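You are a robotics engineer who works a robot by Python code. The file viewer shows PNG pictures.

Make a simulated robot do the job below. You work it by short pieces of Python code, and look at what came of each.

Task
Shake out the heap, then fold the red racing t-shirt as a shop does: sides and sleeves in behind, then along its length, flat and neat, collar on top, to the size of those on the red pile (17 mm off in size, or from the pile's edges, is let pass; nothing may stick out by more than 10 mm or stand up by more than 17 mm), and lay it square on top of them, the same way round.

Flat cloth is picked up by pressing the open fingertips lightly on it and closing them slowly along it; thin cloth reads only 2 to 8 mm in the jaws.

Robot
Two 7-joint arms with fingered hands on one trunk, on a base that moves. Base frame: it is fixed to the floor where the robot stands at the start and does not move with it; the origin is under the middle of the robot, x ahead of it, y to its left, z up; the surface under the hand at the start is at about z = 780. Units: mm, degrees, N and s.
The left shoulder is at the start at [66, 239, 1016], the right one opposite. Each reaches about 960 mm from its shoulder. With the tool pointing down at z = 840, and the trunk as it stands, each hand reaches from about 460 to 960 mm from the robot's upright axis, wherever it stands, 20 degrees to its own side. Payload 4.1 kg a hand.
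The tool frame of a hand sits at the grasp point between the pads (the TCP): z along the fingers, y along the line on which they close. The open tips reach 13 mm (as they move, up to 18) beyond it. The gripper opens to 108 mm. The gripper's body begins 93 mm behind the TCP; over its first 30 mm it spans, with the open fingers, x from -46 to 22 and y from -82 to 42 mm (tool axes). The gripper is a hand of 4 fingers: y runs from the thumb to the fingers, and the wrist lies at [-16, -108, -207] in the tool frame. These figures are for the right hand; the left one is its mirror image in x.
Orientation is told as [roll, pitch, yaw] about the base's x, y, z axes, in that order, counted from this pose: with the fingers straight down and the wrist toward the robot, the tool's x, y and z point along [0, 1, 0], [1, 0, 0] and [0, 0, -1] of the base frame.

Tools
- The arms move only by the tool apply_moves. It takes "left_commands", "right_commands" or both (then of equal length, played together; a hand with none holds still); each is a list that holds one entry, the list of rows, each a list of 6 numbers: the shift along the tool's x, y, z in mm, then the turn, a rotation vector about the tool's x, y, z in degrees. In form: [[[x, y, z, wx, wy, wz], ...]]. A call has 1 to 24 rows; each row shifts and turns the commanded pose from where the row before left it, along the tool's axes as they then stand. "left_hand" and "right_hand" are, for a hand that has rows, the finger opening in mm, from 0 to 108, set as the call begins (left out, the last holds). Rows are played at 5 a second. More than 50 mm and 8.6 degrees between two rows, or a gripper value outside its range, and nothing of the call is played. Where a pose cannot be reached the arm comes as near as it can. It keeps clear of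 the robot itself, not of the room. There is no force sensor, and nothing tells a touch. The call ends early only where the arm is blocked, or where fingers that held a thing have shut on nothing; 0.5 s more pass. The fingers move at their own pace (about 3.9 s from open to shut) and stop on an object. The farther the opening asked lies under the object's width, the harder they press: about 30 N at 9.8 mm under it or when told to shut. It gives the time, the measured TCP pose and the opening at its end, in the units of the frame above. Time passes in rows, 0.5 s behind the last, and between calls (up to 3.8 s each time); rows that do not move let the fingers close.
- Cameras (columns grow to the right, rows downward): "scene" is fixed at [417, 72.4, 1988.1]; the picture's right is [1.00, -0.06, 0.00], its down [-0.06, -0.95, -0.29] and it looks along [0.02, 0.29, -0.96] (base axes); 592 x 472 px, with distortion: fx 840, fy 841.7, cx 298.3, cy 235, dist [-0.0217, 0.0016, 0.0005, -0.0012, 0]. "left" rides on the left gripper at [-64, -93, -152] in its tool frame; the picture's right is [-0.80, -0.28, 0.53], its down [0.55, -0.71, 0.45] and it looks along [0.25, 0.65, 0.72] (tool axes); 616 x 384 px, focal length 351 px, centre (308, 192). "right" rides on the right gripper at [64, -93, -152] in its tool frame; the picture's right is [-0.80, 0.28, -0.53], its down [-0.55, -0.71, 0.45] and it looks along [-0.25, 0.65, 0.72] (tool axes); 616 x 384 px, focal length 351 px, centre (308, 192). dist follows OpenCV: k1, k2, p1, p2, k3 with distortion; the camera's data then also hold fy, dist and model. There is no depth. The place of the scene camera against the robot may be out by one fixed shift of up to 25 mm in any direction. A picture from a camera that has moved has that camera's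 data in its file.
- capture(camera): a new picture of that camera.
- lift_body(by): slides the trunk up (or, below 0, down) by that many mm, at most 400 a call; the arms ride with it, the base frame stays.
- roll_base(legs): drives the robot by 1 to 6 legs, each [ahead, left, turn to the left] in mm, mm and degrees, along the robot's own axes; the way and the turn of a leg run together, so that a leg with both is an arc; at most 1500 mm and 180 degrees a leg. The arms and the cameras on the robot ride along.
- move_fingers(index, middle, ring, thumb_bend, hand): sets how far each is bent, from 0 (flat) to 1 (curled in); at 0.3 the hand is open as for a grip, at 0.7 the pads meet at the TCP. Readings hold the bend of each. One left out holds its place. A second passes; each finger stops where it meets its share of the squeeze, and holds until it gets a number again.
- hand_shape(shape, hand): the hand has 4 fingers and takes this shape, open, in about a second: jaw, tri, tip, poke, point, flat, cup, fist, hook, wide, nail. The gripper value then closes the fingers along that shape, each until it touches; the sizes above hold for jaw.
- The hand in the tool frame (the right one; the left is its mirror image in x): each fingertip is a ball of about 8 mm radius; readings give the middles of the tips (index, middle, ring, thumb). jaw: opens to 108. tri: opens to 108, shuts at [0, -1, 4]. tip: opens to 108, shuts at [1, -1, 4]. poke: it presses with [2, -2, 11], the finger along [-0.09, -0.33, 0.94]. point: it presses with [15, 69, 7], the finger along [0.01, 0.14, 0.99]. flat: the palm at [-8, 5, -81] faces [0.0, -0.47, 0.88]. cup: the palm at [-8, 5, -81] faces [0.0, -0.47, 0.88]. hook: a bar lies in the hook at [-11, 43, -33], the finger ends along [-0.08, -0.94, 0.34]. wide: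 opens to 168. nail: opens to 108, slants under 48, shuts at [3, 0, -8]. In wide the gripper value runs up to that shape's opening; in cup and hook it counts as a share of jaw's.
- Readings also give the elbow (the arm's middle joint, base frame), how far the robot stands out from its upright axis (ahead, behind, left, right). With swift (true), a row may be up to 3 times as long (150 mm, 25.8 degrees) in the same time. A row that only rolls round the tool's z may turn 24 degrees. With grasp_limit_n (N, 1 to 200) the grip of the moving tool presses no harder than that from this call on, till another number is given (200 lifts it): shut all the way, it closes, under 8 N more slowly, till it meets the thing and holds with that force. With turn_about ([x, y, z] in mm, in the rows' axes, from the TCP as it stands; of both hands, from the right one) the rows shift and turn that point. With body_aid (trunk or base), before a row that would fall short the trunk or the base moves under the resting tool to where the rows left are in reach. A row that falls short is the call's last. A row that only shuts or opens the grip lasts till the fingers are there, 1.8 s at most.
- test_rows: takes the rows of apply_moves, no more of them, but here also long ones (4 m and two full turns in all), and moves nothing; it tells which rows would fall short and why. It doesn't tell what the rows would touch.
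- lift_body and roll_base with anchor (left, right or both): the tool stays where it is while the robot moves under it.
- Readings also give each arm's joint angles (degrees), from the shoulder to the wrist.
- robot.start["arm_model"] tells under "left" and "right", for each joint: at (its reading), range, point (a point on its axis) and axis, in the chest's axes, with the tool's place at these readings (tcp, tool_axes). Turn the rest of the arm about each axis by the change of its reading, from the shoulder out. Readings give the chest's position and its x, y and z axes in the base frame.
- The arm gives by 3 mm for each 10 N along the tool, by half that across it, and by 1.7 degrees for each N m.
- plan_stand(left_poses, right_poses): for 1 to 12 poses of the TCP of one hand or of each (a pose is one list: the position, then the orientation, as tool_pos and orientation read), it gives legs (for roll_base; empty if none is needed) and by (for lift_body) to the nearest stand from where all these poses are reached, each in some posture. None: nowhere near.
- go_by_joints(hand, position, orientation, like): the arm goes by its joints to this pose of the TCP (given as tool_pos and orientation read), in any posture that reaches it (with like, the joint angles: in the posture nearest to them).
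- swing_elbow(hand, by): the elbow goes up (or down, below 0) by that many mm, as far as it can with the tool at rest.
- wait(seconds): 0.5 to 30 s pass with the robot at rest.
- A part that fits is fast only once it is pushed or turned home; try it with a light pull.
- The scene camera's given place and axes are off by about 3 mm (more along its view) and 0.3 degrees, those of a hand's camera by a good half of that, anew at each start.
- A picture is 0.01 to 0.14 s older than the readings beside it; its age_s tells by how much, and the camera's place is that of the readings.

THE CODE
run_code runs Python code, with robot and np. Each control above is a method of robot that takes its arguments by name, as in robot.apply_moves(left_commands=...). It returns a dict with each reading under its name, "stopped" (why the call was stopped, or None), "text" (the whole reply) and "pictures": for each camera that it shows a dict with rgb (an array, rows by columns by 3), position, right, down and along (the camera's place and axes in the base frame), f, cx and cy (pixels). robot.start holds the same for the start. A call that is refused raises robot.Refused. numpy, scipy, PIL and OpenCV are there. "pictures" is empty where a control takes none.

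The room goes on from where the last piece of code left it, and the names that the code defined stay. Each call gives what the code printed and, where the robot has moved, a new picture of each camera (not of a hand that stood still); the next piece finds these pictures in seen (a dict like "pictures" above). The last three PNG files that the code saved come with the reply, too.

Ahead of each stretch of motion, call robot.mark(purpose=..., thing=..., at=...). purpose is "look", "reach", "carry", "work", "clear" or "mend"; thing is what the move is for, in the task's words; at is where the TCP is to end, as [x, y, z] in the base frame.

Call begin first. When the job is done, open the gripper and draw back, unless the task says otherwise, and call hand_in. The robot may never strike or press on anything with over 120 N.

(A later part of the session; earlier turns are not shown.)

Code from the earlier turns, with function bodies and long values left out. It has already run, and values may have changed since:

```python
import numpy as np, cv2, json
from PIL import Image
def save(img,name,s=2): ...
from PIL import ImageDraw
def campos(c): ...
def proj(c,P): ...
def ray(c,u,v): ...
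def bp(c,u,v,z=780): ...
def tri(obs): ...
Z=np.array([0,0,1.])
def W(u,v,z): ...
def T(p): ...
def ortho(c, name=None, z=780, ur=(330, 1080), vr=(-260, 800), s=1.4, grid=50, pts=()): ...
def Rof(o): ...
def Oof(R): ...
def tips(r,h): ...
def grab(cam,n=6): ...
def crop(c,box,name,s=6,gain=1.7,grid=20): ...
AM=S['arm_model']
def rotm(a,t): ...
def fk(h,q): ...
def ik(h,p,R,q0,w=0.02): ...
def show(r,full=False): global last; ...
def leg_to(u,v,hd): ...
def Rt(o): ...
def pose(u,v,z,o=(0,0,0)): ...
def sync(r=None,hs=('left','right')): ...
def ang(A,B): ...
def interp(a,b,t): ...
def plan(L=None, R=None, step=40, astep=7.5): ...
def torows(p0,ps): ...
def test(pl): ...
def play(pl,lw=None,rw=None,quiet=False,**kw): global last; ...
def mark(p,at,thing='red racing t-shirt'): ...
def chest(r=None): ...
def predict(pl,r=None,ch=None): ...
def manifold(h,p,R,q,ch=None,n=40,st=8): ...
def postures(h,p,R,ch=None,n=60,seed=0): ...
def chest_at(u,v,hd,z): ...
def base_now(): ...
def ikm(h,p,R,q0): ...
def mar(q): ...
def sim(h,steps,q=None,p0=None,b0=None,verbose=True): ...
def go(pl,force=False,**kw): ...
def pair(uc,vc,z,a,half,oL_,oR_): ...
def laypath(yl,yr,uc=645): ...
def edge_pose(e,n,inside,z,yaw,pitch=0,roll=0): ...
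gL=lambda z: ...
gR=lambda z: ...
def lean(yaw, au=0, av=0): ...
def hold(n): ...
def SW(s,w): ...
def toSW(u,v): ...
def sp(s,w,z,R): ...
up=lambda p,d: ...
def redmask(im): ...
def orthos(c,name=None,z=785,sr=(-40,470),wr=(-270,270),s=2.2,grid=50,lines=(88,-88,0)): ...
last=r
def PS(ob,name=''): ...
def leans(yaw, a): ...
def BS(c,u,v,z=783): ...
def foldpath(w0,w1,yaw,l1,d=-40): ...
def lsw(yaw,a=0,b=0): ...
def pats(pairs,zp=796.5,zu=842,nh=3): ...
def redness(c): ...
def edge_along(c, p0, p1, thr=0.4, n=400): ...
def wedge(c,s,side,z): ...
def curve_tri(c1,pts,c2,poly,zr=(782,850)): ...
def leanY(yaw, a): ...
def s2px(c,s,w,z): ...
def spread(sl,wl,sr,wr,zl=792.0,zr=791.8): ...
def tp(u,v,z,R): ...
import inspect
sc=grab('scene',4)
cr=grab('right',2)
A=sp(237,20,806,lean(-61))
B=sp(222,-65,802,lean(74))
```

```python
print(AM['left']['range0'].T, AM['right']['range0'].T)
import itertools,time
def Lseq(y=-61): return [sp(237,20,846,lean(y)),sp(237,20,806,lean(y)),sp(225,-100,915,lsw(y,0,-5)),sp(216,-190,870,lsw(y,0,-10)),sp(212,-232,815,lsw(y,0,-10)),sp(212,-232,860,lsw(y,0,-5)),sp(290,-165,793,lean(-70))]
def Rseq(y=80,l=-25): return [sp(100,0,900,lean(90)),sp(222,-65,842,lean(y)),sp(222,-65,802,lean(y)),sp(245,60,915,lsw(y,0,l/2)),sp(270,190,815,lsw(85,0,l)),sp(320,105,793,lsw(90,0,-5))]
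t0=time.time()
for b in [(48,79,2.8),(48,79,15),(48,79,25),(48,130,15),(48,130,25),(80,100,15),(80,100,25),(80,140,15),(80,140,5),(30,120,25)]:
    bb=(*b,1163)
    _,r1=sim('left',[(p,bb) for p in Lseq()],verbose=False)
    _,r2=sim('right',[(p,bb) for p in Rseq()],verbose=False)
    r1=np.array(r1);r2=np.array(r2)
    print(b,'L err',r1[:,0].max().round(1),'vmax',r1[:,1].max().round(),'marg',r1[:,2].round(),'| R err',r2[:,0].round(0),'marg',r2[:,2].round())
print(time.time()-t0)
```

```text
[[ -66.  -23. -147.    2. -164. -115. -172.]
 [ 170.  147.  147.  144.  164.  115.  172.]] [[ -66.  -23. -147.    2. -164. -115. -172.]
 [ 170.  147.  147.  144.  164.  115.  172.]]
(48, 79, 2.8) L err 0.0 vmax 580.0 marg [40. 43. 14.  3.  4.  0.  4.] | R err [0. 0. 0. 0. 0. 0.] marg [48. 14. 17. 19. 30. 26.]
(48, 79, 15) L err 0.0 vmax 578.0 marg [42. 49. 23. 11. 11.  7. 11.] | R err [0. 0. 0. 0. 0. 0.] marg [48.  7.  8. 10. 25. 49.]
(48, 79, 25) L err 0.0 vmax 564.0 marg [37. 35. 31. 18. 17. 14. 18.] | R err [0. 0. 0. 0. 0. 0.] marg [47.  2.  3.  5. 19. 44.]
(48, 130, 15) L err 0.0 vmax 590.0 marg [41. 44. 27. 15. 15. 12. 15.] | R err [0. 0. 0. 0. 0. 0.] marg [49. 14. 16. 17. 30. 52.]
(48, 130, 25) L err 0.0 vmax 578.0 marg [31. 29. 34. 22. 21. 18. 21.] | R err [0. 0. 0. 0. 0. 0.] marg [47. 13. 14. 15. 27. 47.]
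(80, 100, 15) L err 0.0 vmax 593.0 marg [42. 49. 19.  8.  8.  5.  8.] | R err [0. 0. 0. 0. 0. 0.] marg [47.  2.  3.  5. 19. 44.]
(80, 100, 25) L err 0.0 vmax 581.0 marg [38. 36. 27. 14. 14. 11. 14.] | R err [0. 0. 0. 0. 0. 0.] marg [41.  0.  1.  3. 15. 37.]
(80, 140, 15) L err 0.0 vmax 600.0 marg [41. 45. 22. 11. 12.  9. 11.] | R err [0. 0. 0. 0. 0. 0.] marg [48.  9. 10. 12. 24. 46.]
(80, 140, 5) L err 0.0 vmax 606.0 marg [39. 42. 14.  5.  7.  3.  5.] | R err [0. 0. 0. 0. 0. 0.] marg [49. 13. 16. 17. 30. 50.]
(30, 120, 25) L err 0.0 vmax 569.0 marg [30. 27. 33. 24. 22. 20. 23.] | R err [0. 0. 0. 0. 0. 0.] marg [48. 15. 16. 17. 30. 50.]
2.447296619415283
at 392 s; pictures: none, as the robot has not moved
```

```python
A=sp(237,20,806,lean(-61))
bb=(35,120,22,1163)
sim('left',[(up(A,50),None),(None,bb)]);sim('right',[(None,bb)])
mark('mend',up(A,50))
pl=plan(L=[sp(40,-55,885,lean(-79)),sp(190,0,885,lean(-65)),up(A,50)],step=42)
go(pl,lw=24)
r=robot.roll_base(legs=[leg_to(35,120,22)],anchor='both');show(r);sync()
```

```text
l [690. 139. 856.] q [ 81.  47. -93. 104.  74. -32.  18.] el [ 462.  504. 1178.] vmax 504 marg 40 err 0.0
  l [690. 139. 856.] q [ 87.  13. -87.  77.  92. -38.  -4.] el [ 403.  463. 1149.] vmax 498 marg 36 err 0.0
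  r [734. -91. 837.] q [ 41.  77. -60.  69. -45.  66.  88.] el [ 474. -334. 1117.] vmax -334 marg 45 err 0.0
t=395.0 stopped=None
 left: uvz=[688.7 137.9 855.3] rpy_t=[ -0.1   0.  -60.9] w=22.3 q=[82.2, 46.9, -94.7, 105.8, 71.2, -31.2, 21.6] el=[ 463.  509. 1182.]
 right: uvz=[735.8 -89.3 835.6] rpy_t=[ 1.7 -2.1 96.7] w=79.9 q=[62.2, 48.6, -68.5, 56.8, -56.1, 70.5, 93.8] el=[ 468. -343. 1084.]
 base uv=[48. 79.] hd=2.8 chest z=1163.9
 err {'left': [-0.9, -0.8, -0.7]}
t=398.4 stopped=None
 left: uvz=[689.8 134.7 854.9] rpy_t=[ -0.1   0.  -61.1] w=22.3 q=[87.6, 12.9, -88.6, 78.3, 90.3, -36.9, -1.1] el=[ 405.  466. 1157.]
 right: uvz=[734.5 -92.3 835.1] rpy_t=[ 1.9 -2.2 96.5] w=79.9 q=[39.9, 77.9, -59.4, 70.2, -45.6, 65.1, 87.6] el=[ 470. -337. 1123.]
 base uv=[ 37. 123.] hd=21.8 chest z=1168.5
at 398 s; pictures: scene, left
```

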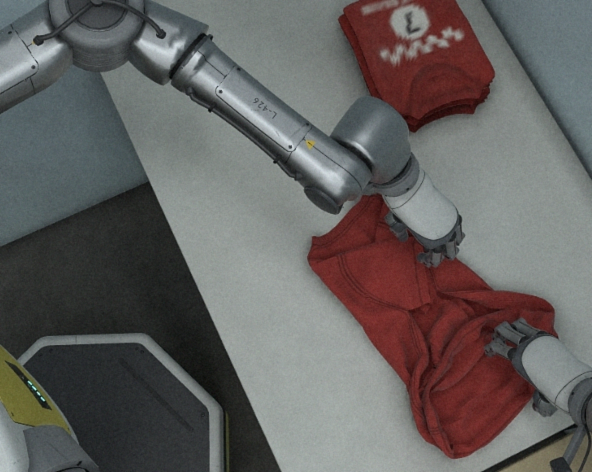

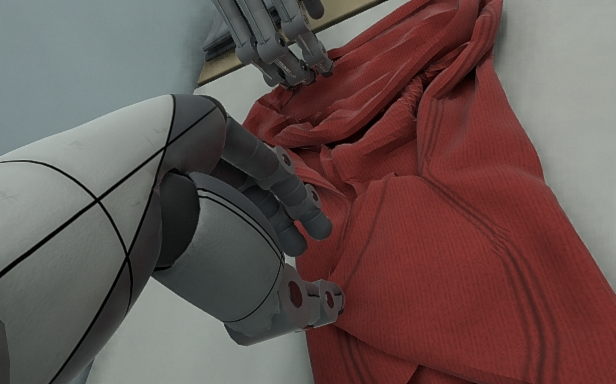

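```python
sc=grab('scene',4);cl=grab('left',2);cr=grab('right',2)
orthos(sc,'a.png',sr=(-80,400),wr=(-200,200),s=2.6)
Image.fromarray(np.clip(np.vstack([cl['rgb'],cr['rgb']])*1.4,0,255).astype(np.uint8)).resize((1232,1536),Image.BICUBIC).save('b.png')
print(np.array([np.r_[toSW(*T(t)[:2]),t[2]] for t in tips(last,'left')]).round(0))
```

```text
[[213.  19. 851.]
 [219.  35. 850.]
 [225.  52. 855.]
 [253.  12. 852.]]
at 398 s; pictures: a.png, b.png
```

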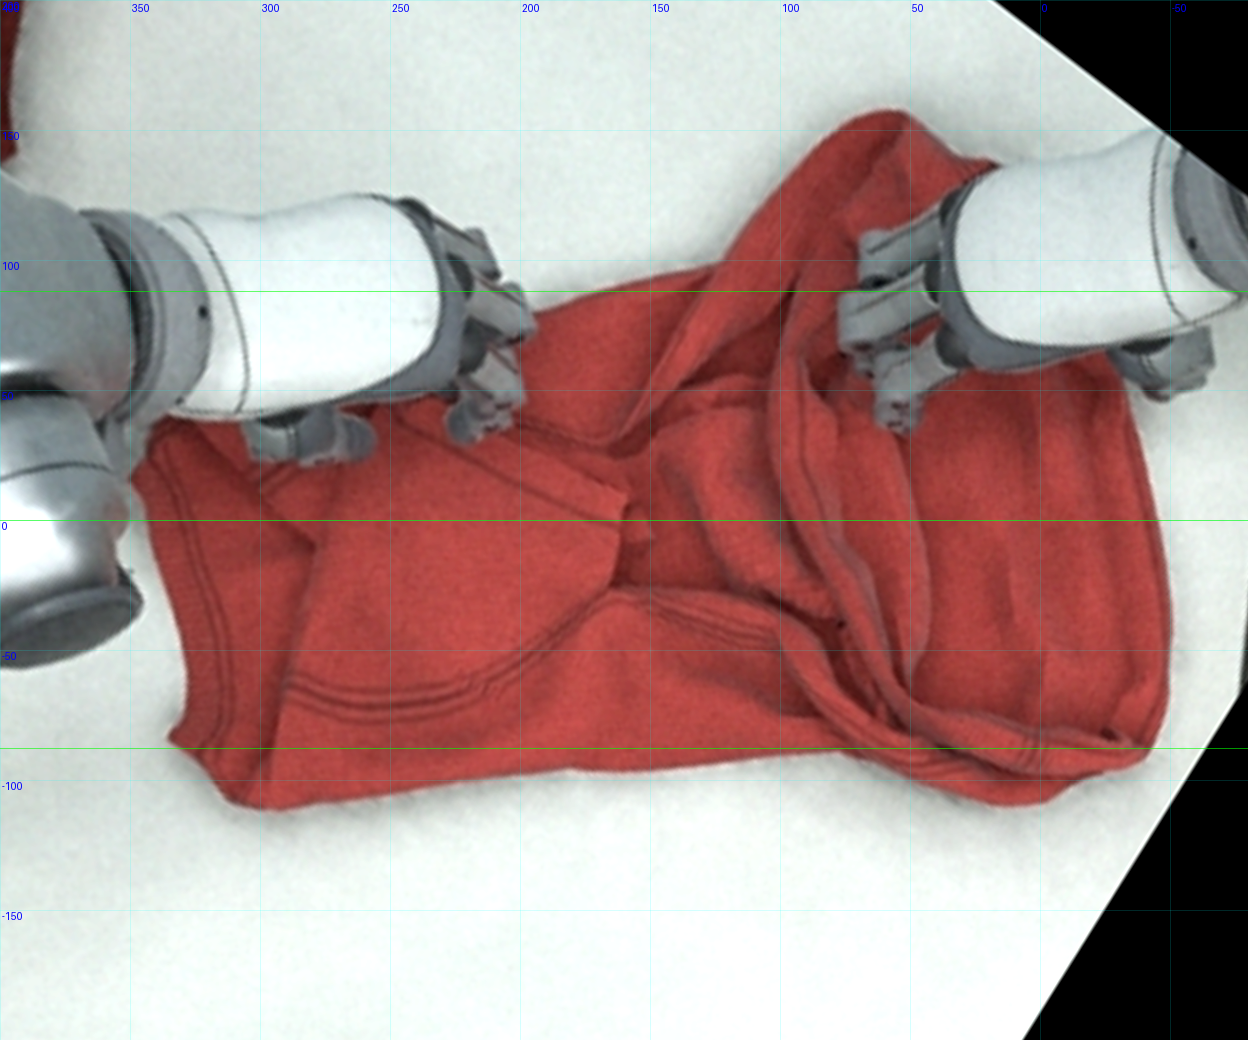

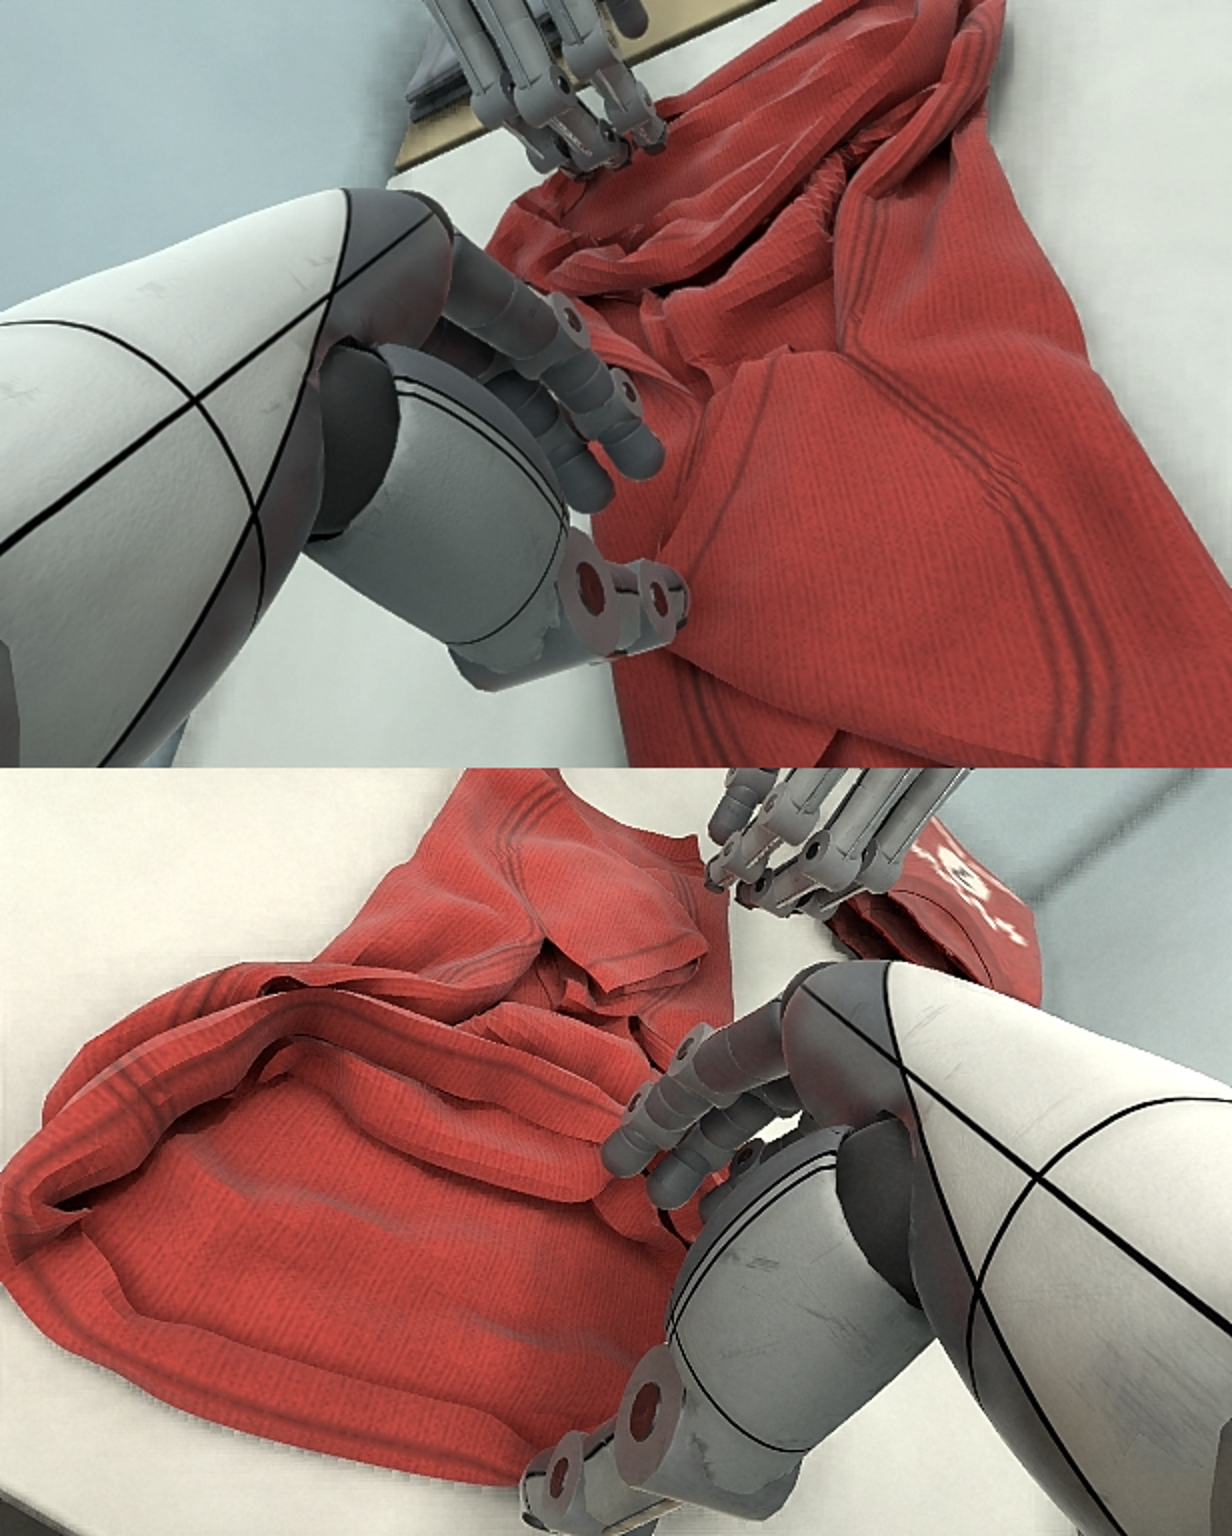

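```python
A=sp(238,15,805,lean(-61))
mark('mend',A)
go(plan(L=[up(A,15),A],step=[20,5]),quiet=True)
r=play({'left':[A]*5},lw=0,quiet=True)
r=play(plan(L=[sp(236,5,835,lean(-61))],step=10))
cl=grab('left',2);cr=grab('right',2)
Image.fromarray(np.clip(np.vstack([cl['rgb'],cr['rgb']])*1.4,0,255).astype(np.uint8)).resize((1232,1536),Image.BICUBIC).save('b.png')
```

```text
t=404.0 stopped=None
 left: uvz=[674.2 136.8 835.4] rpy_t=[  0.    0.  -61.1] w=0.0 q=[86.0, 13.9, -90.8, 81.8, 85.4, -34.6, 3.2] el=[ 403.  476. 1148.]
 right: uvz=[734.3 -92.  835.1] rpy_t=[ 1.9 -2.2 96.5] w=79.9 q=[39.8, 77.7, -59.4, 70.1, -45.6, 65.1, 87.5] el=[ 470. -337. 1124.]
 base uv=[ 37. 123.] hd=21.8 chest z=1169.6
 err {'left': [-0.6, 0.8, 0.4]}
at 404 s; pictures: scene, left, b.png
```

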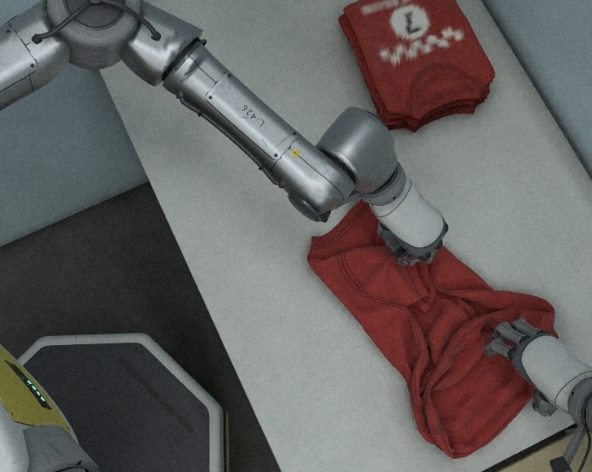

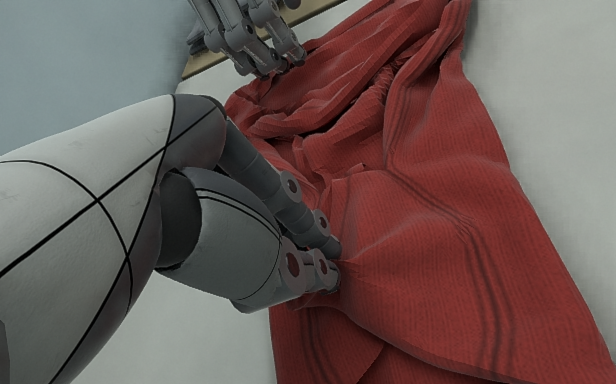

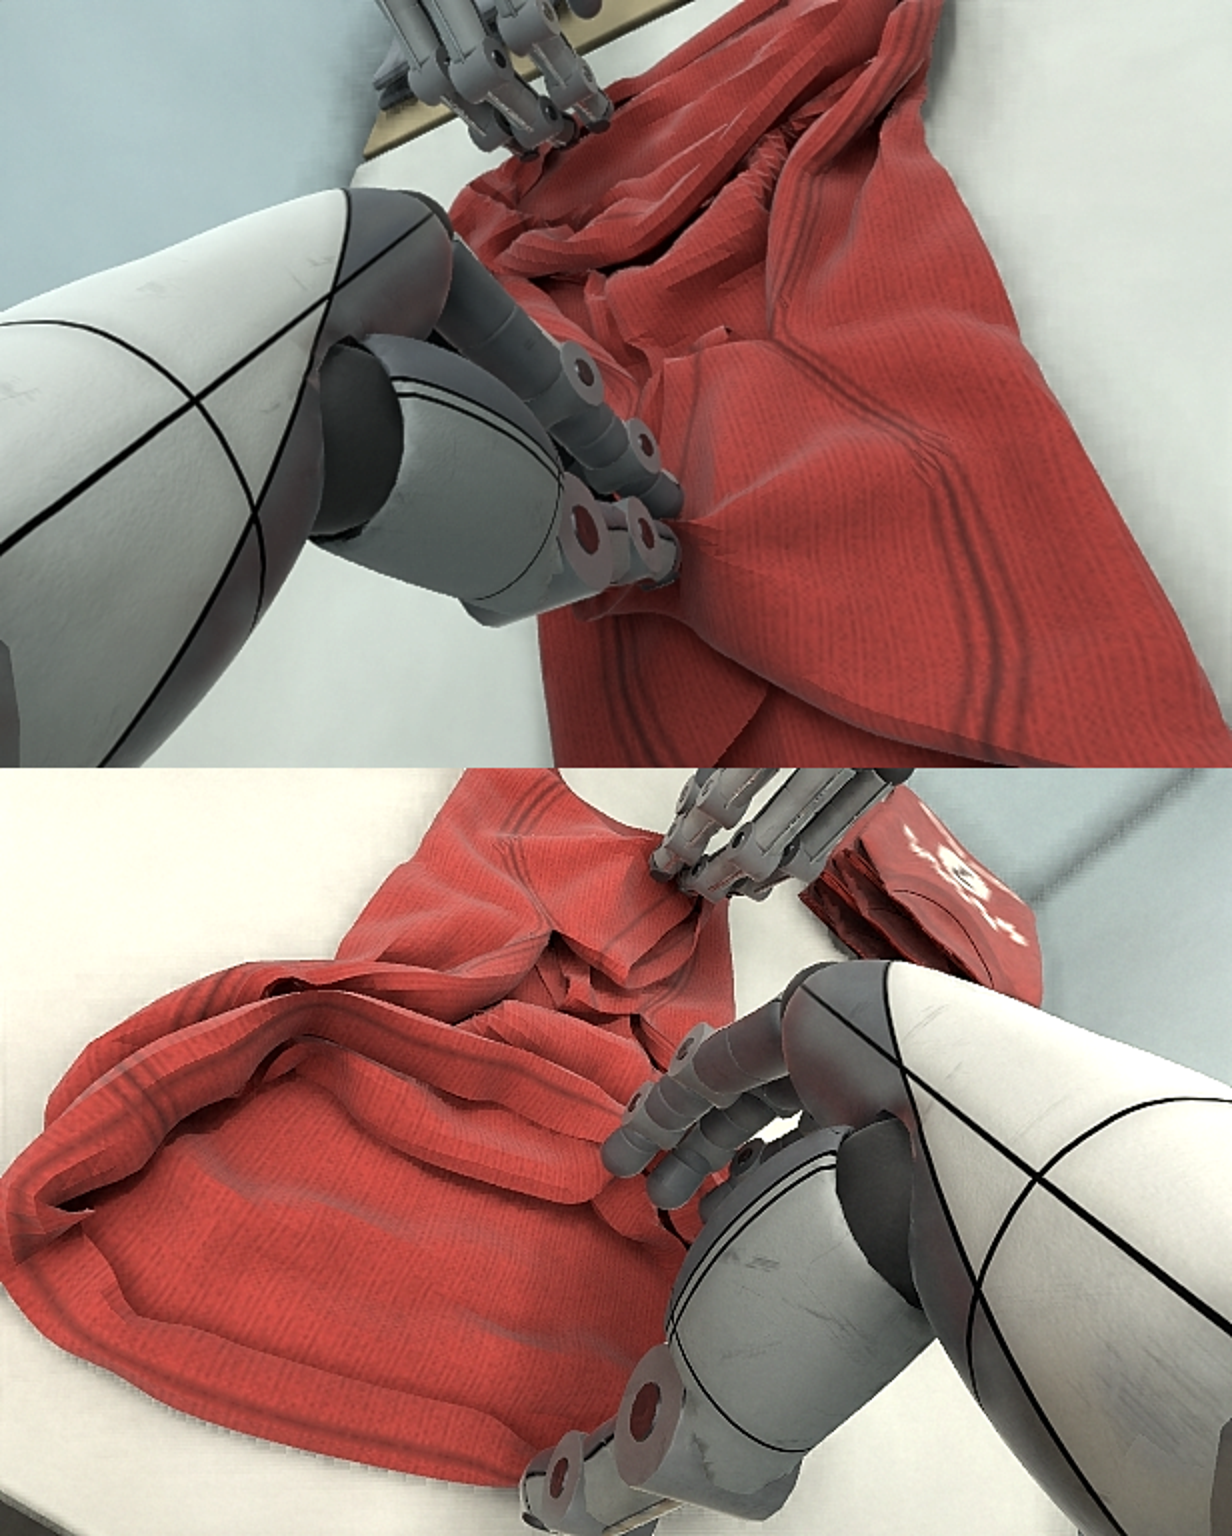

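```python
wp=[]
for a in [35,60,90,120,145,165]:
    t=np.radians(a);f=a/165
    wp.append(sp(238-14*f,-100+ (113+16*f)*np.cos(t),800+118*np.sin(t),lsw(-61-14*f,0,-22*f)))
sim('left',[(p,None) for p in wp])
mark('mend',wp[-1])
pl=plan(L=wp,step=30)
r=go(pl)
sc=grab('scene',4);cl=grab('left',2);cr=grab('right',2)
orthos(sc,'a.png',sr=(-80,400),wr=(-300,200),s=2.4)
```

```text
l [665. 134. 868.] q [ 88.  16. -91.  87.  80. -34.   7.] el [ 401.  488. 1166.] vmax 488 marg 39 err 0.0
  l [630. 128. 902.] q [ 88.  21. -89.  99.  68. -37.  16.] el [ 392.  513. 1178.] vmax 513 marg 44 err 0.0
  l [571. 118. 918.] q [ 85.  24. -87. 112.  54. -43.  26.] el [ 382.  537. 1165.] vmax 537 marg 32 err 0.0
  l [510. 109. 902.] q [ 79.  24. -88. 123.  39. -51.  33.] el [ 373.  545. 1126.] vmax 545 marg 21 err 0.0
  l [468. 102. 868.] q [ 73.  22. -92. 127.  27. -56.  35.] el [ 363.  542. 1080.] vmax 542 marg 17 err 0.0
  l [448.  98. 831.] q [ 68.  20. -97. 126.  18. -57.  34.] el [ 351.  537. 1042.] vmax 537 marg 18 err 0.0
t=407.5 stopped=None
 left: uvz=[446.6  97.7 830.5] rpy_t=[ 21.7  -3.2 -75.8] w=0.0 q=[70.8, 20.4, -98.7, 127.3, 16.8, -56.8, 37.3] el=[ 356.  538. 1054.]
 right: uvz=[734.4 -91.9 835.3] rpy_t=[ 1.9 -2.2 96.5] w=79.9 q=[40.0, 77.8, -59.4, 70.1, -45.6, 65.3, 87.6] el=[ 471. -336. 1122.]
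 base uv=[ 37. 123.] hd=21.8 chest z=1167.6
 err {'left': [-1.5, 0.0, -0.0]}
at 408 s; pictures: scene, left, a.png
```

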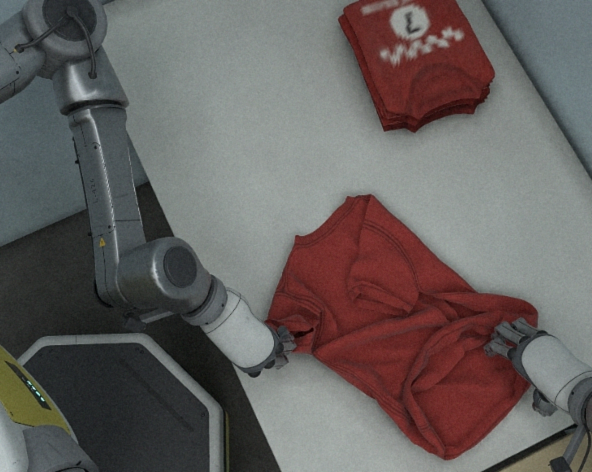

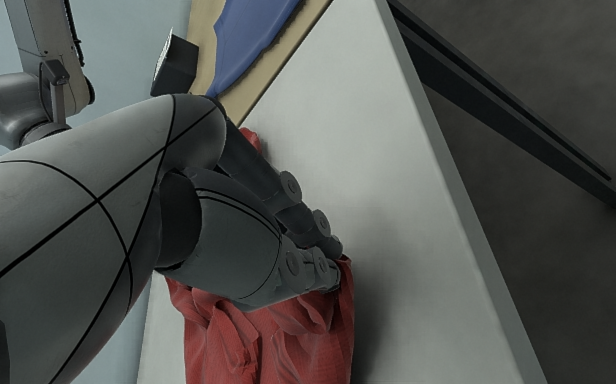

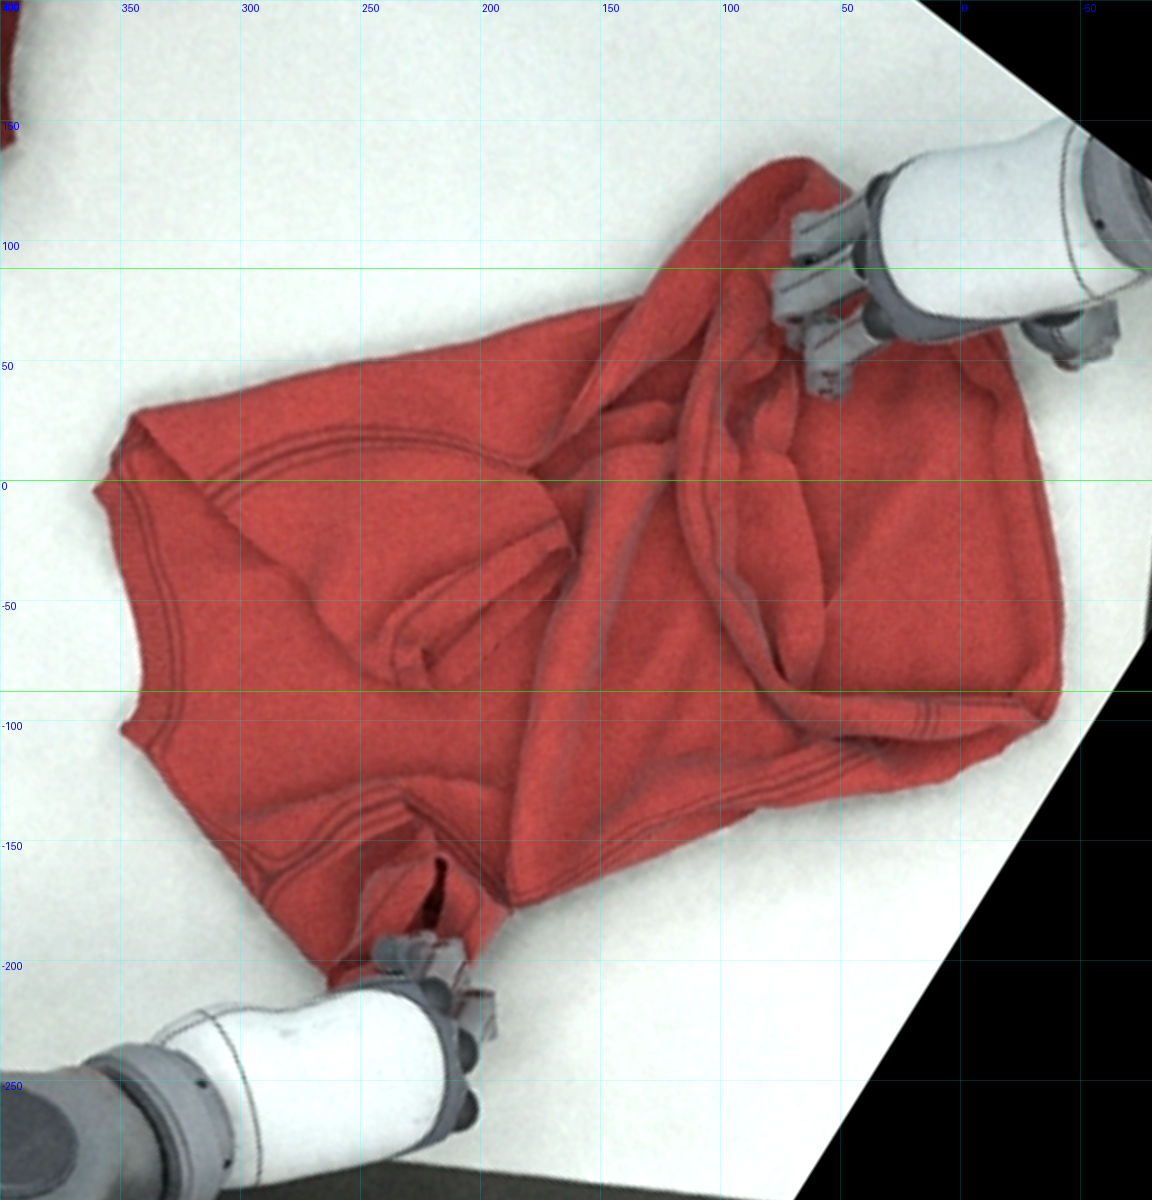

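```python
crop(sc,(250,190,440,380),'a.png',s=6,gain=2.0,grid=10)
crop(cr,(100,0,400,200),'b.png',s=4,gain=1.5,grid=20)
crop(cl,(140,220,400,384),'c.png',s=4.5,gain=2.2,grid=20)
```

```text
at 408 s; pictures: a.png, b.png, c.png
```

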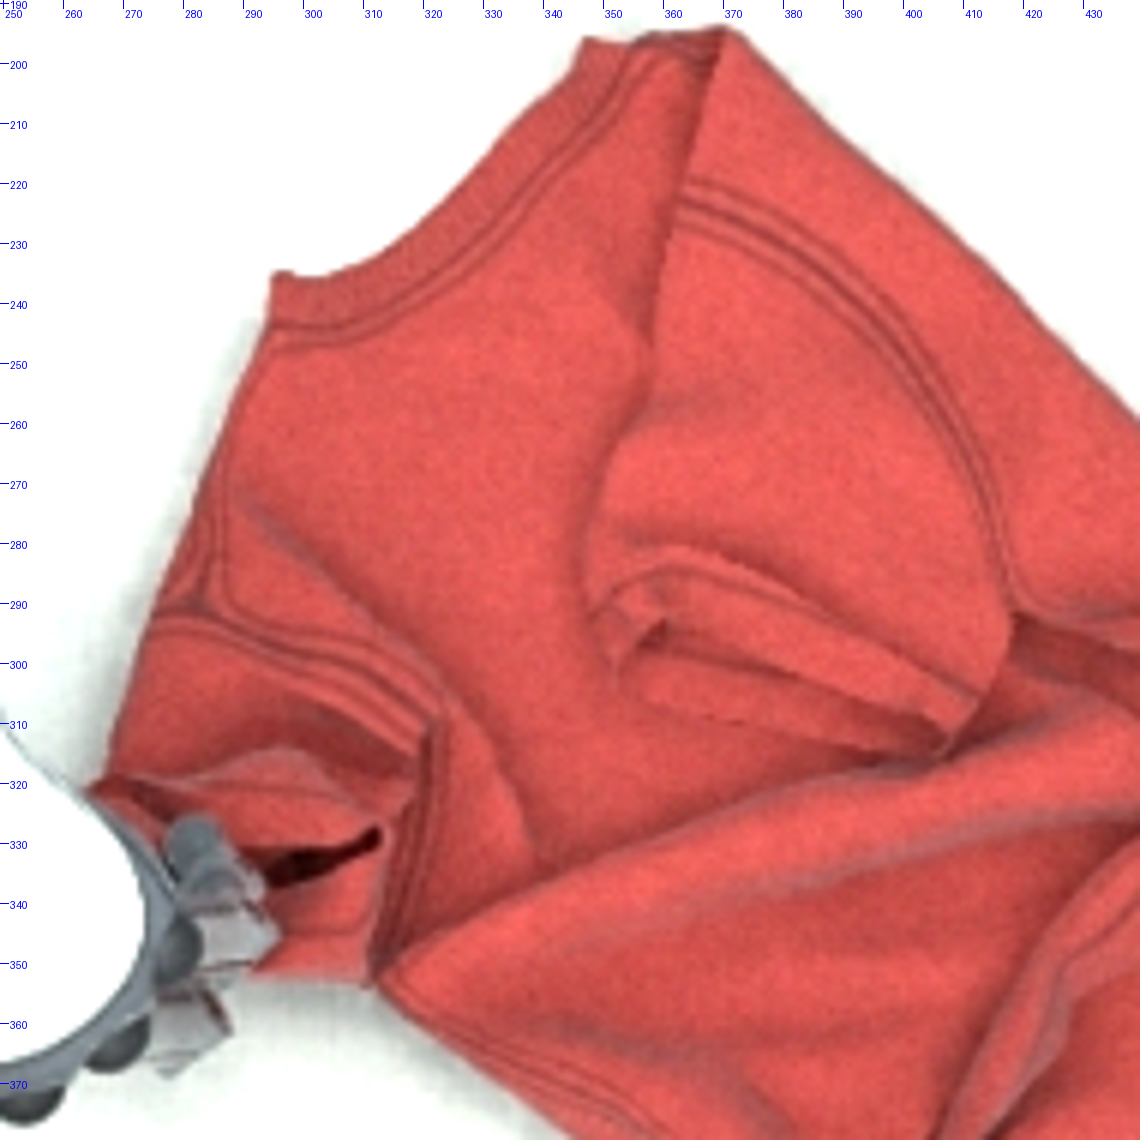

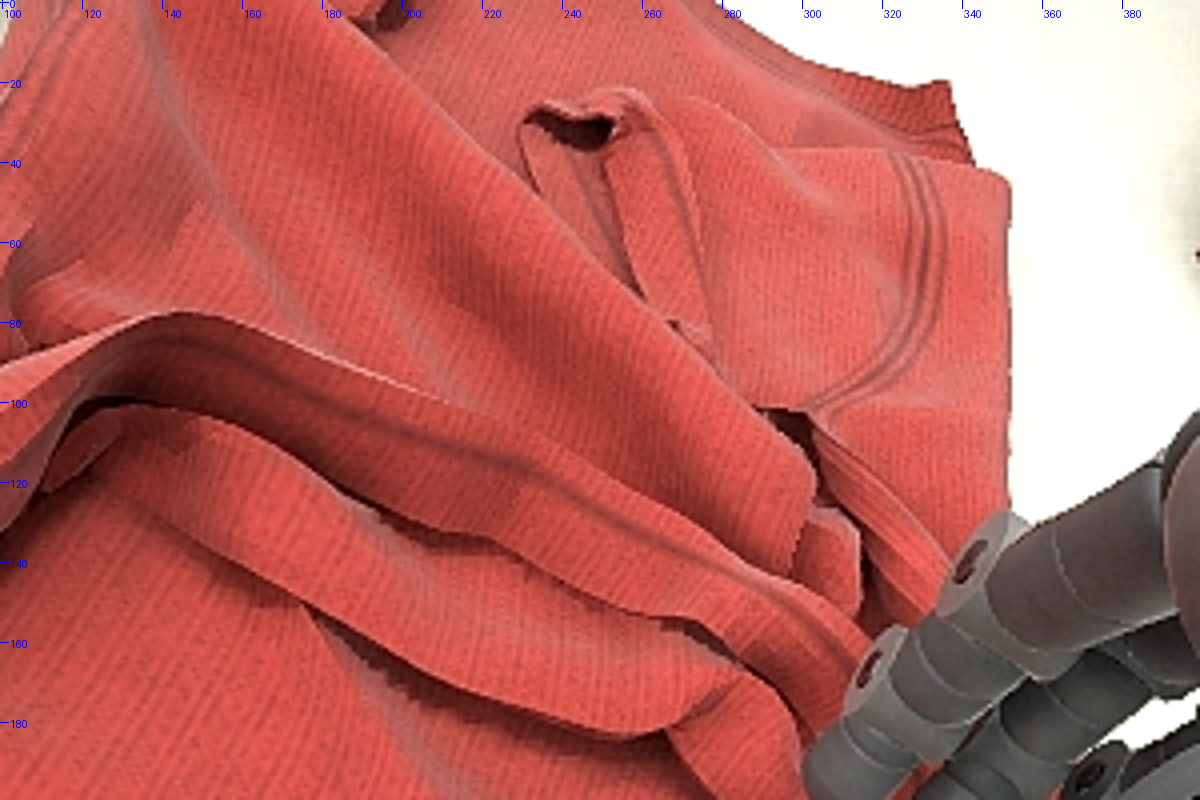

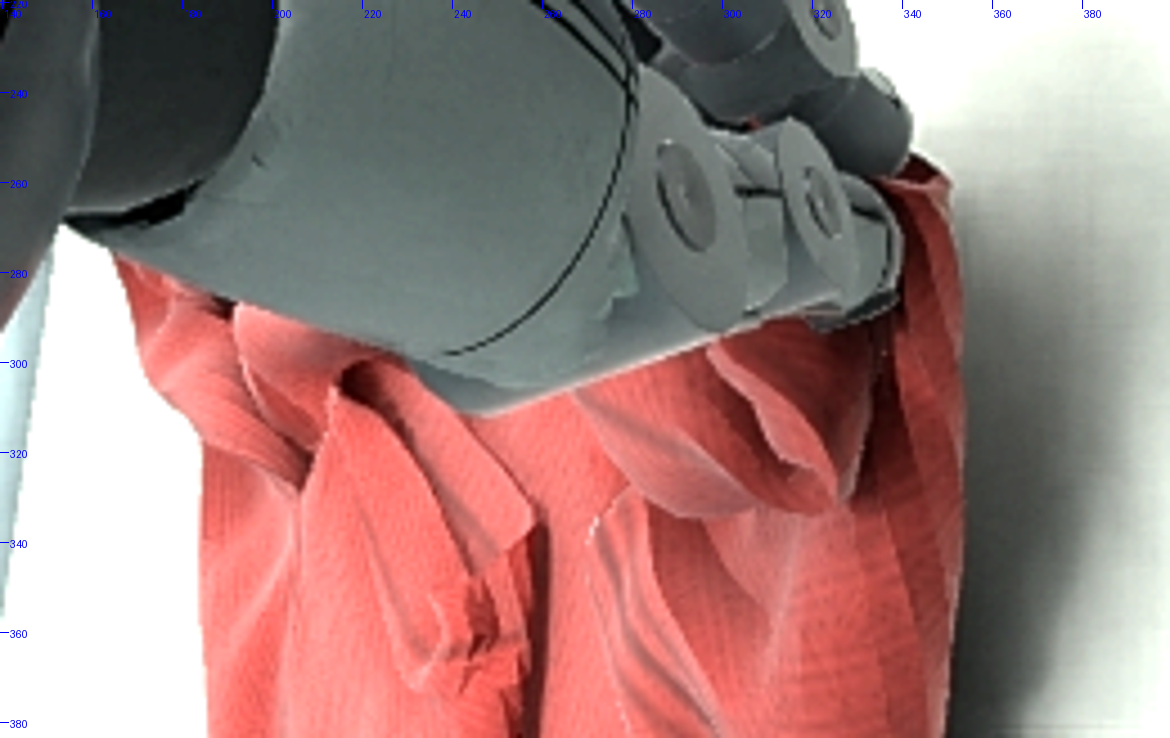

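```python
PS([(sc,352,303),(cr,230,31)],'tip')
PS([(sc,360.5,293),(cr,252,30)],'peak')
PS([(sc,359,298),(cr,250,39)],'top layer edge')
PS([(sc,418.5,291.5),(cr,301,103)],'armpit')
PS([(sc,370,193.5),(cr,352,43)],'far fold corner')
PS([(sc,347,195.5),(cr,337,20)],'collar tip')
print(curve_tri(sc,[(355,286),(362,283),(375,288),(390,295),(405,303)],cr,[(252,23),(259,22),(268,35),(274,55),(277,90)]))
print(curve_tri(sc,[(370,299),(385,305),(400,311)],cr,[(250,39),(256,60),(262,78)]))
print(curve_tri(sc,[(347,283),(350,265),(357,252),(360,235),(364,215)],cr,[(255,21),(272,23),(283,28),(292,37),(320,37),(340,40)]))
```

```text
tip [217.5 -89.1] [583.5 106.9 787.5] [[0.1, -0.1], [-0.1, -0.0]]
peak [221.6 -72.4] [599.6 112.8 800. ] [[0.2, -0.2], [-0.4, -0.1]]
top layer edge [218.9 -73.4] [598.9 110.  791.3] [[1.7, -2.0], [-3.9, -1.3]]
armpit [179.3   1.8] [678.1  79.3 794.7] [[0.3, -0.2], [-0.4, -0.2]]
far fold corner [342.2  23.1] [680.6 243.6 798.9] [[-0.2, 0.2], [0.4, 0.1]]
collar tip [356.9  -8.3] [647.8 254.6 803.1] [[0.2, -0.2], [-0.2, -0.1]]
[([234.0, -74.0], 801.5, 0.1), ([232.0, -63.0], 802.0, 0.2), ([216.0, -52.0], 804.5, 0.2), ([196.0, -39.0], 805.0, 0.1), ([175.0, -26.0], 800.0, 0.1)]
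[([207.0, -66.0], 797.5, 0.1), ([188.0, -52.0], 797.5, 0.1), ([169.0, -39.0], 799.5, 0.1)]
[([245.0, -80.0], 794.5, 3.6), ([266.0, -62.0], 795.5, 0.1), ([278.0, -41.0], 790.0, 0.1), ([297.0, -24.0], 793.5, 0.2), ([319.0, -2.0], 797.0, 0.1)]
at 408 s; pictures: none, as the robot has not moved
```

```python
for y0,l0,y1,l1 in [(96,-20,96,0),(96,-20,96,10),(90,-20,85,15),(96,-10,110,10)]:
    print(y0,l0,y1,l1)
    B=sp(228,-76,802,lsw(y0,0,l0))
    sim('right',[(sp(100,0,885,lsw(96,0,l0/2)),None),(up(B,45),None),(B,None),(sp(240,40,915,lsw((y0+y1)/2,0,(l0+l1)/2)),None),(sp(265,175,825,lsw(y1,0,l1)),None),(sp(330,90,793,lsw(85,0,0)),None)])
```

```text
96 -20 96 0
  r [686.   0. 885.] q [ 43.  84. -59.  96. -59.  46. 106.] el [ 459. -351. 1161.] vmax -344 marg 48 err 0.0
  r [595. 119. 847.] q [  48.   75.  -63.  116. -105.   35.  152.] el [ 495. -312. 1130.] vmax -312 marg 20 err 0.0
  r [595. 119. 802.] q [  45.   72.  -65.  113. -109.   32.  152.] el [ 494. -306. 1104.] vmax -306 marg 20 err 0.0
  r [709. 144. 915.] q [ 57.  66. -58.  89. -75.  53. 128.] el [ 535. -254. 1128.] vmax -254 marg 30 err 0.0
  r [840. 184. 825.] q [ 64.  38. -60.  30. -64.  69.  97.] el [ 575.  -74. 1071.] vmax -74 marg 28 err 0.0
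  r [748. 239. 793.] q [ 58.  45. -64.  63. -76.  49. 131.] el [ 562. -135. 1054.] vmax -106 marg 41 err 0.0
96 -20 96 10
  r [686.   0. 885.] q [ 43.  84. -59.  96. -59.  46. 106.] el [ 459. -351. 1161.] vmax -344 marg 48 err 0.0
  r [595. 119. 847.] q [  48.   75.  -63.  116. -105.   35.  152.] el [ 495. -312. 1130.] vmax -312 marg 20 err 0.0
  r [595. 119. 802.] q [  45.   72.  -65.  113. -109.   32.  152.] el [ 494. -306. 1104.] vmax -306 marg 20 err 0.0
  r [709. 144. 915.] q [ 57.  65. -58.  85. -72.  57. 126.] el [ 540. -244. 1123.] vmax -244 marg 31 err 0.0
  r [840. 184. 825.] q [  76.   30. -147.   15.   24.   77.   84.] el [ 578.  -15. 1093.] vmax -15 marg 0 err 4.5
  r [748. 239. 793.] q [  89.   45. -132.   78.   14.   19.   81.] el [ 590.  -78. 1212.] vmax -45 marg 7 err 0.0
90 -20 85 15
  r [686.   0. 885.] q [ 43.  84. -59.  96. -59.  46. 106.] el [ 459. -351. 1161.] vmax -344 marg 48 err 0.0
  r [595. 119. 847.] q [  45.   75.  -59.  118. -112.   36.  163.] el [ 490. -316. 1123.] vmax -316 marg 9 err 0.0
  r [595. 119. 802.] q [  42.   72.  -61.  115. -117.   33.  163.] el [ 488. -311. 1096.] vmax -311 marg 9 err 0.0
  r [709. 144. 915.] q [ 56.  65. -56.  87. -76.  56. 137.] el [ 537. -248. 1119.] vmax -248 marg 19 err 0.0
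  r [840. 184. 825.] q [  76.   30. -147.   15.   24.   75.   96.] el [ 578.  -16. 1093.] vmax -16 marg 0 err 2.2
  r [748. 239. 793.] q [  88.   46. -130.   77.    9.   19.   84.] el [ 591.  -82. 1206.] vmax -48 marg 8 err 0.0
96 -10 110 10
  r [686.   0. 885.] q [ 45.  82. -60.  93. -57.  51. 107.] el [ 468. -343. 1156.] vmax -340 marg 51 err 0.0
  r [595. 119. 847.] q [ 51.  74. -68. 110. -87.  37. 141.] el [ 504. -302. 1135.] vmax -302 marg 31 err 0.0
  r [595. 119. 802.] q [ 48.  71. -69. 107. -89.  34. 139.] el [ 504. -296. 1110.] vmax -296 marg 33 err 0.0
  r [709. 144. 915.] q [ 61.  62. -63.  79. -63.  63. 117.] el [ 551. -224. 1129.] vmax -224 marg 41 err 0.0
  r [840. 184. 825.] q [  76.   29. -147.   14.   23.   83.   73.] el [ 578.  -14. 1093.] vmax -14 marg 0 err 25.4
  r [748. 239. 793.] q [  90.   45. -133.   78.   16.   19.   79.] el [ 590.  -76. 1214.] vmax -29 marg 5 err 0.0
at 408 s; pictures: none, as the robot has not moved
```

```python
B=sp(228,-76,802,lsw(96.6,0,-18))
mark('mend',up(B,35))
r=go(plan(R=[sp(40,25,880,lsw(96.6,0,-3)),sp(180,-55,880,lsw(96.6,0,-14)),up(B,35)],step=42),rw=38)
cr=grab('right',2);sc=grab('scene',3)
tp=tips(last,'right');print(np.array([np.r_[toSW(*T(t)[:2]),t[2]] for t in tp]).round(0))
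def overlay(c,name,P,box=None,s=3,gain=1.5):
    box=box or (0,0,c['rgb'].shape[1],c['rgb'].shape[0])
    I=crop(c,box,name,s=s,gain=gain,grid=20);d=ImageDraw.Draw(I)
    for p in proj(c,P):
        x=(p[0]-box[0]+.5)*s;y=(p[1]-box[1]+.5)*s;d.ellipse([x-5,y-5,x+5,y+5],outline=(0,255,0),width=2)
    I.save(name)
overlay(cr,'a.png',tp-Z*43,box=(150,130,450,384),s=4)
```

```text
t=409.8 stopped=None
 left: uvz=[446.7  98.3 831.2] rpy_t=[ 21.6  -3.2 -75.7] w=0.0 q=[71.0, 20.4, -98.6, 127.3, 17.1, -56.8, 37.3] el=[ 357.  537. 1055.]
 right: uvz=[595.4 119.1 837. ] rpy_t=[-17.9   0.1  96.4] w=39.2 q=[50.9, 75.2, -67.7, 115.3, -102.4, 33.5, 151.4] el=[ 501. -307. 1139.]
 base uv=[ 37. 123.] hd=21.8 chest z=1167.6
 err {'right': [0.1, 0.4, 0.0]}
[[256. -82. 829.]
 [256. -65. 836.]
 [257. -50. 845.]
 [201. -73. 834.]]
at 410 s; pictures: scene, right, a.png
```

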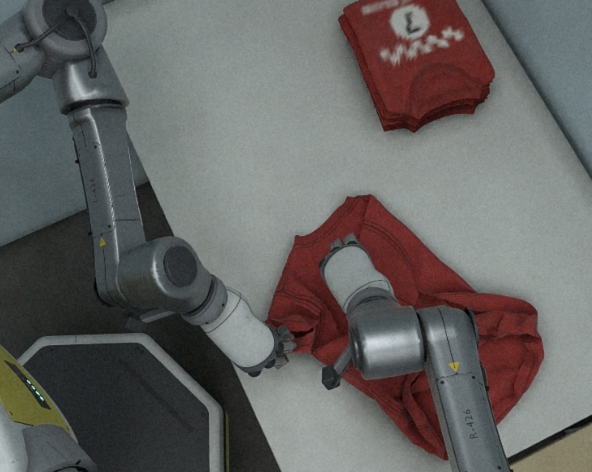

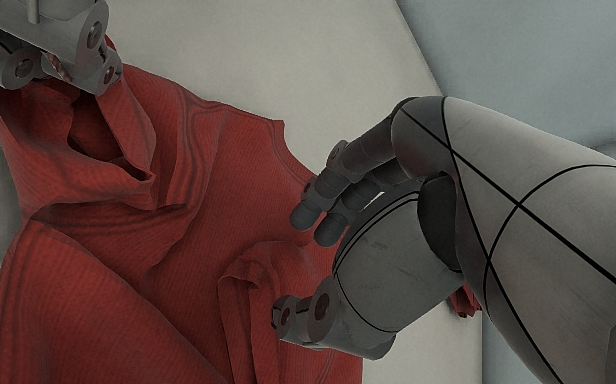

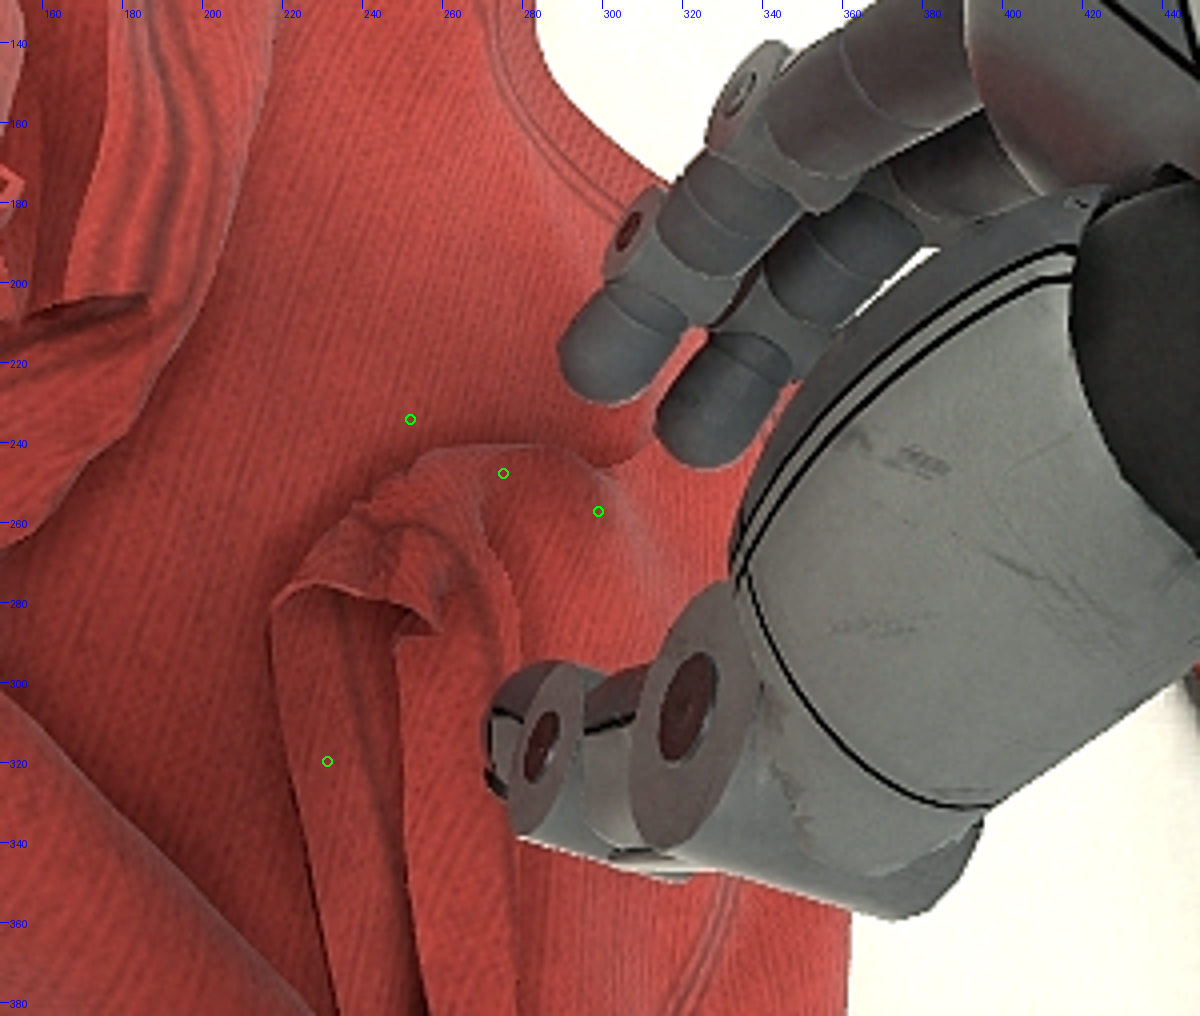

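```python
B=sp(228,-75,803,lsw(96.6,0,-18))
mark('mend',B)
go(plan(R=[up(B,12),B],step=[22,6]),quiet=True)
r=play({'right':[B]*7},rw=0,quiet=True)
r=play(plan(R=[sp(229,-66,835,lsw(96.6,0,-18))],step=11))
```

```text
t=416.7 stopped=None
 left: uvz=[446.6  98.2 831.1] rpy_t=[ 21.6  -3.2 -75.7] w=0.0 q=[70.8, 20.4, -98.7, 127.1, 16.9, -56.6, 37.3] el=[ 356.  537. 1056.]
 right: uvz=[604.3 120.7 835. ] rpy_t=[-17.9   0.1  96.5] w=0.0 q=[50.8, 74.4, -67.8, 113.2, -100.6, 33.2, 148.9] el=[ 503. -303. 1137.]
 base uv=[ 37. 123.] hd=21.8 chest z=1169.4
 err {'right': [-0.8, -0.2, 0.0]}
at 417 s; pictures: scene, right
```

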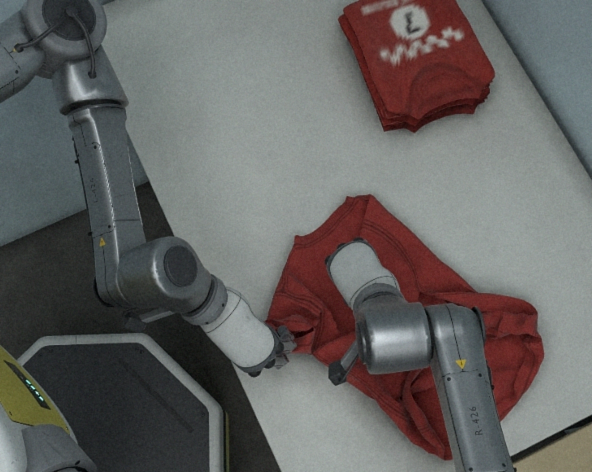

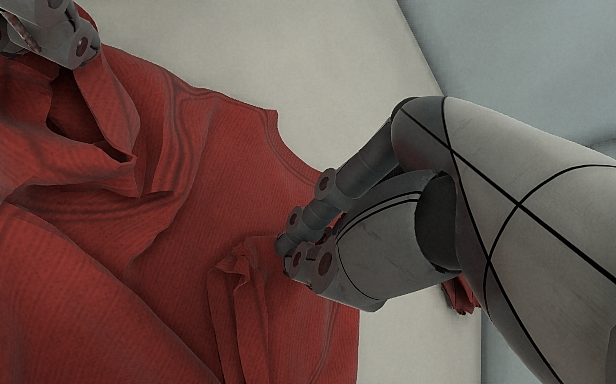

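```python
cr2=grab('right',2)
tp=tips(last,'right');print(np.array([np.r_[toSW(*T(t)[:2]),t[2]] for t in tp]).round(0))
overlay(cr2,'a.png',[sp(s,w,795,lean(0))[0] for s in (210,230,250) for w in (-80,-60,-40)],box=(150,130,450,384),s=4)
```

```text
[[235. -74. 827.]
 [225. -56. 838.]
 [233. -41. 843.]
 [228. -68. 833.]]
at 417 s; pictures: a.png
```

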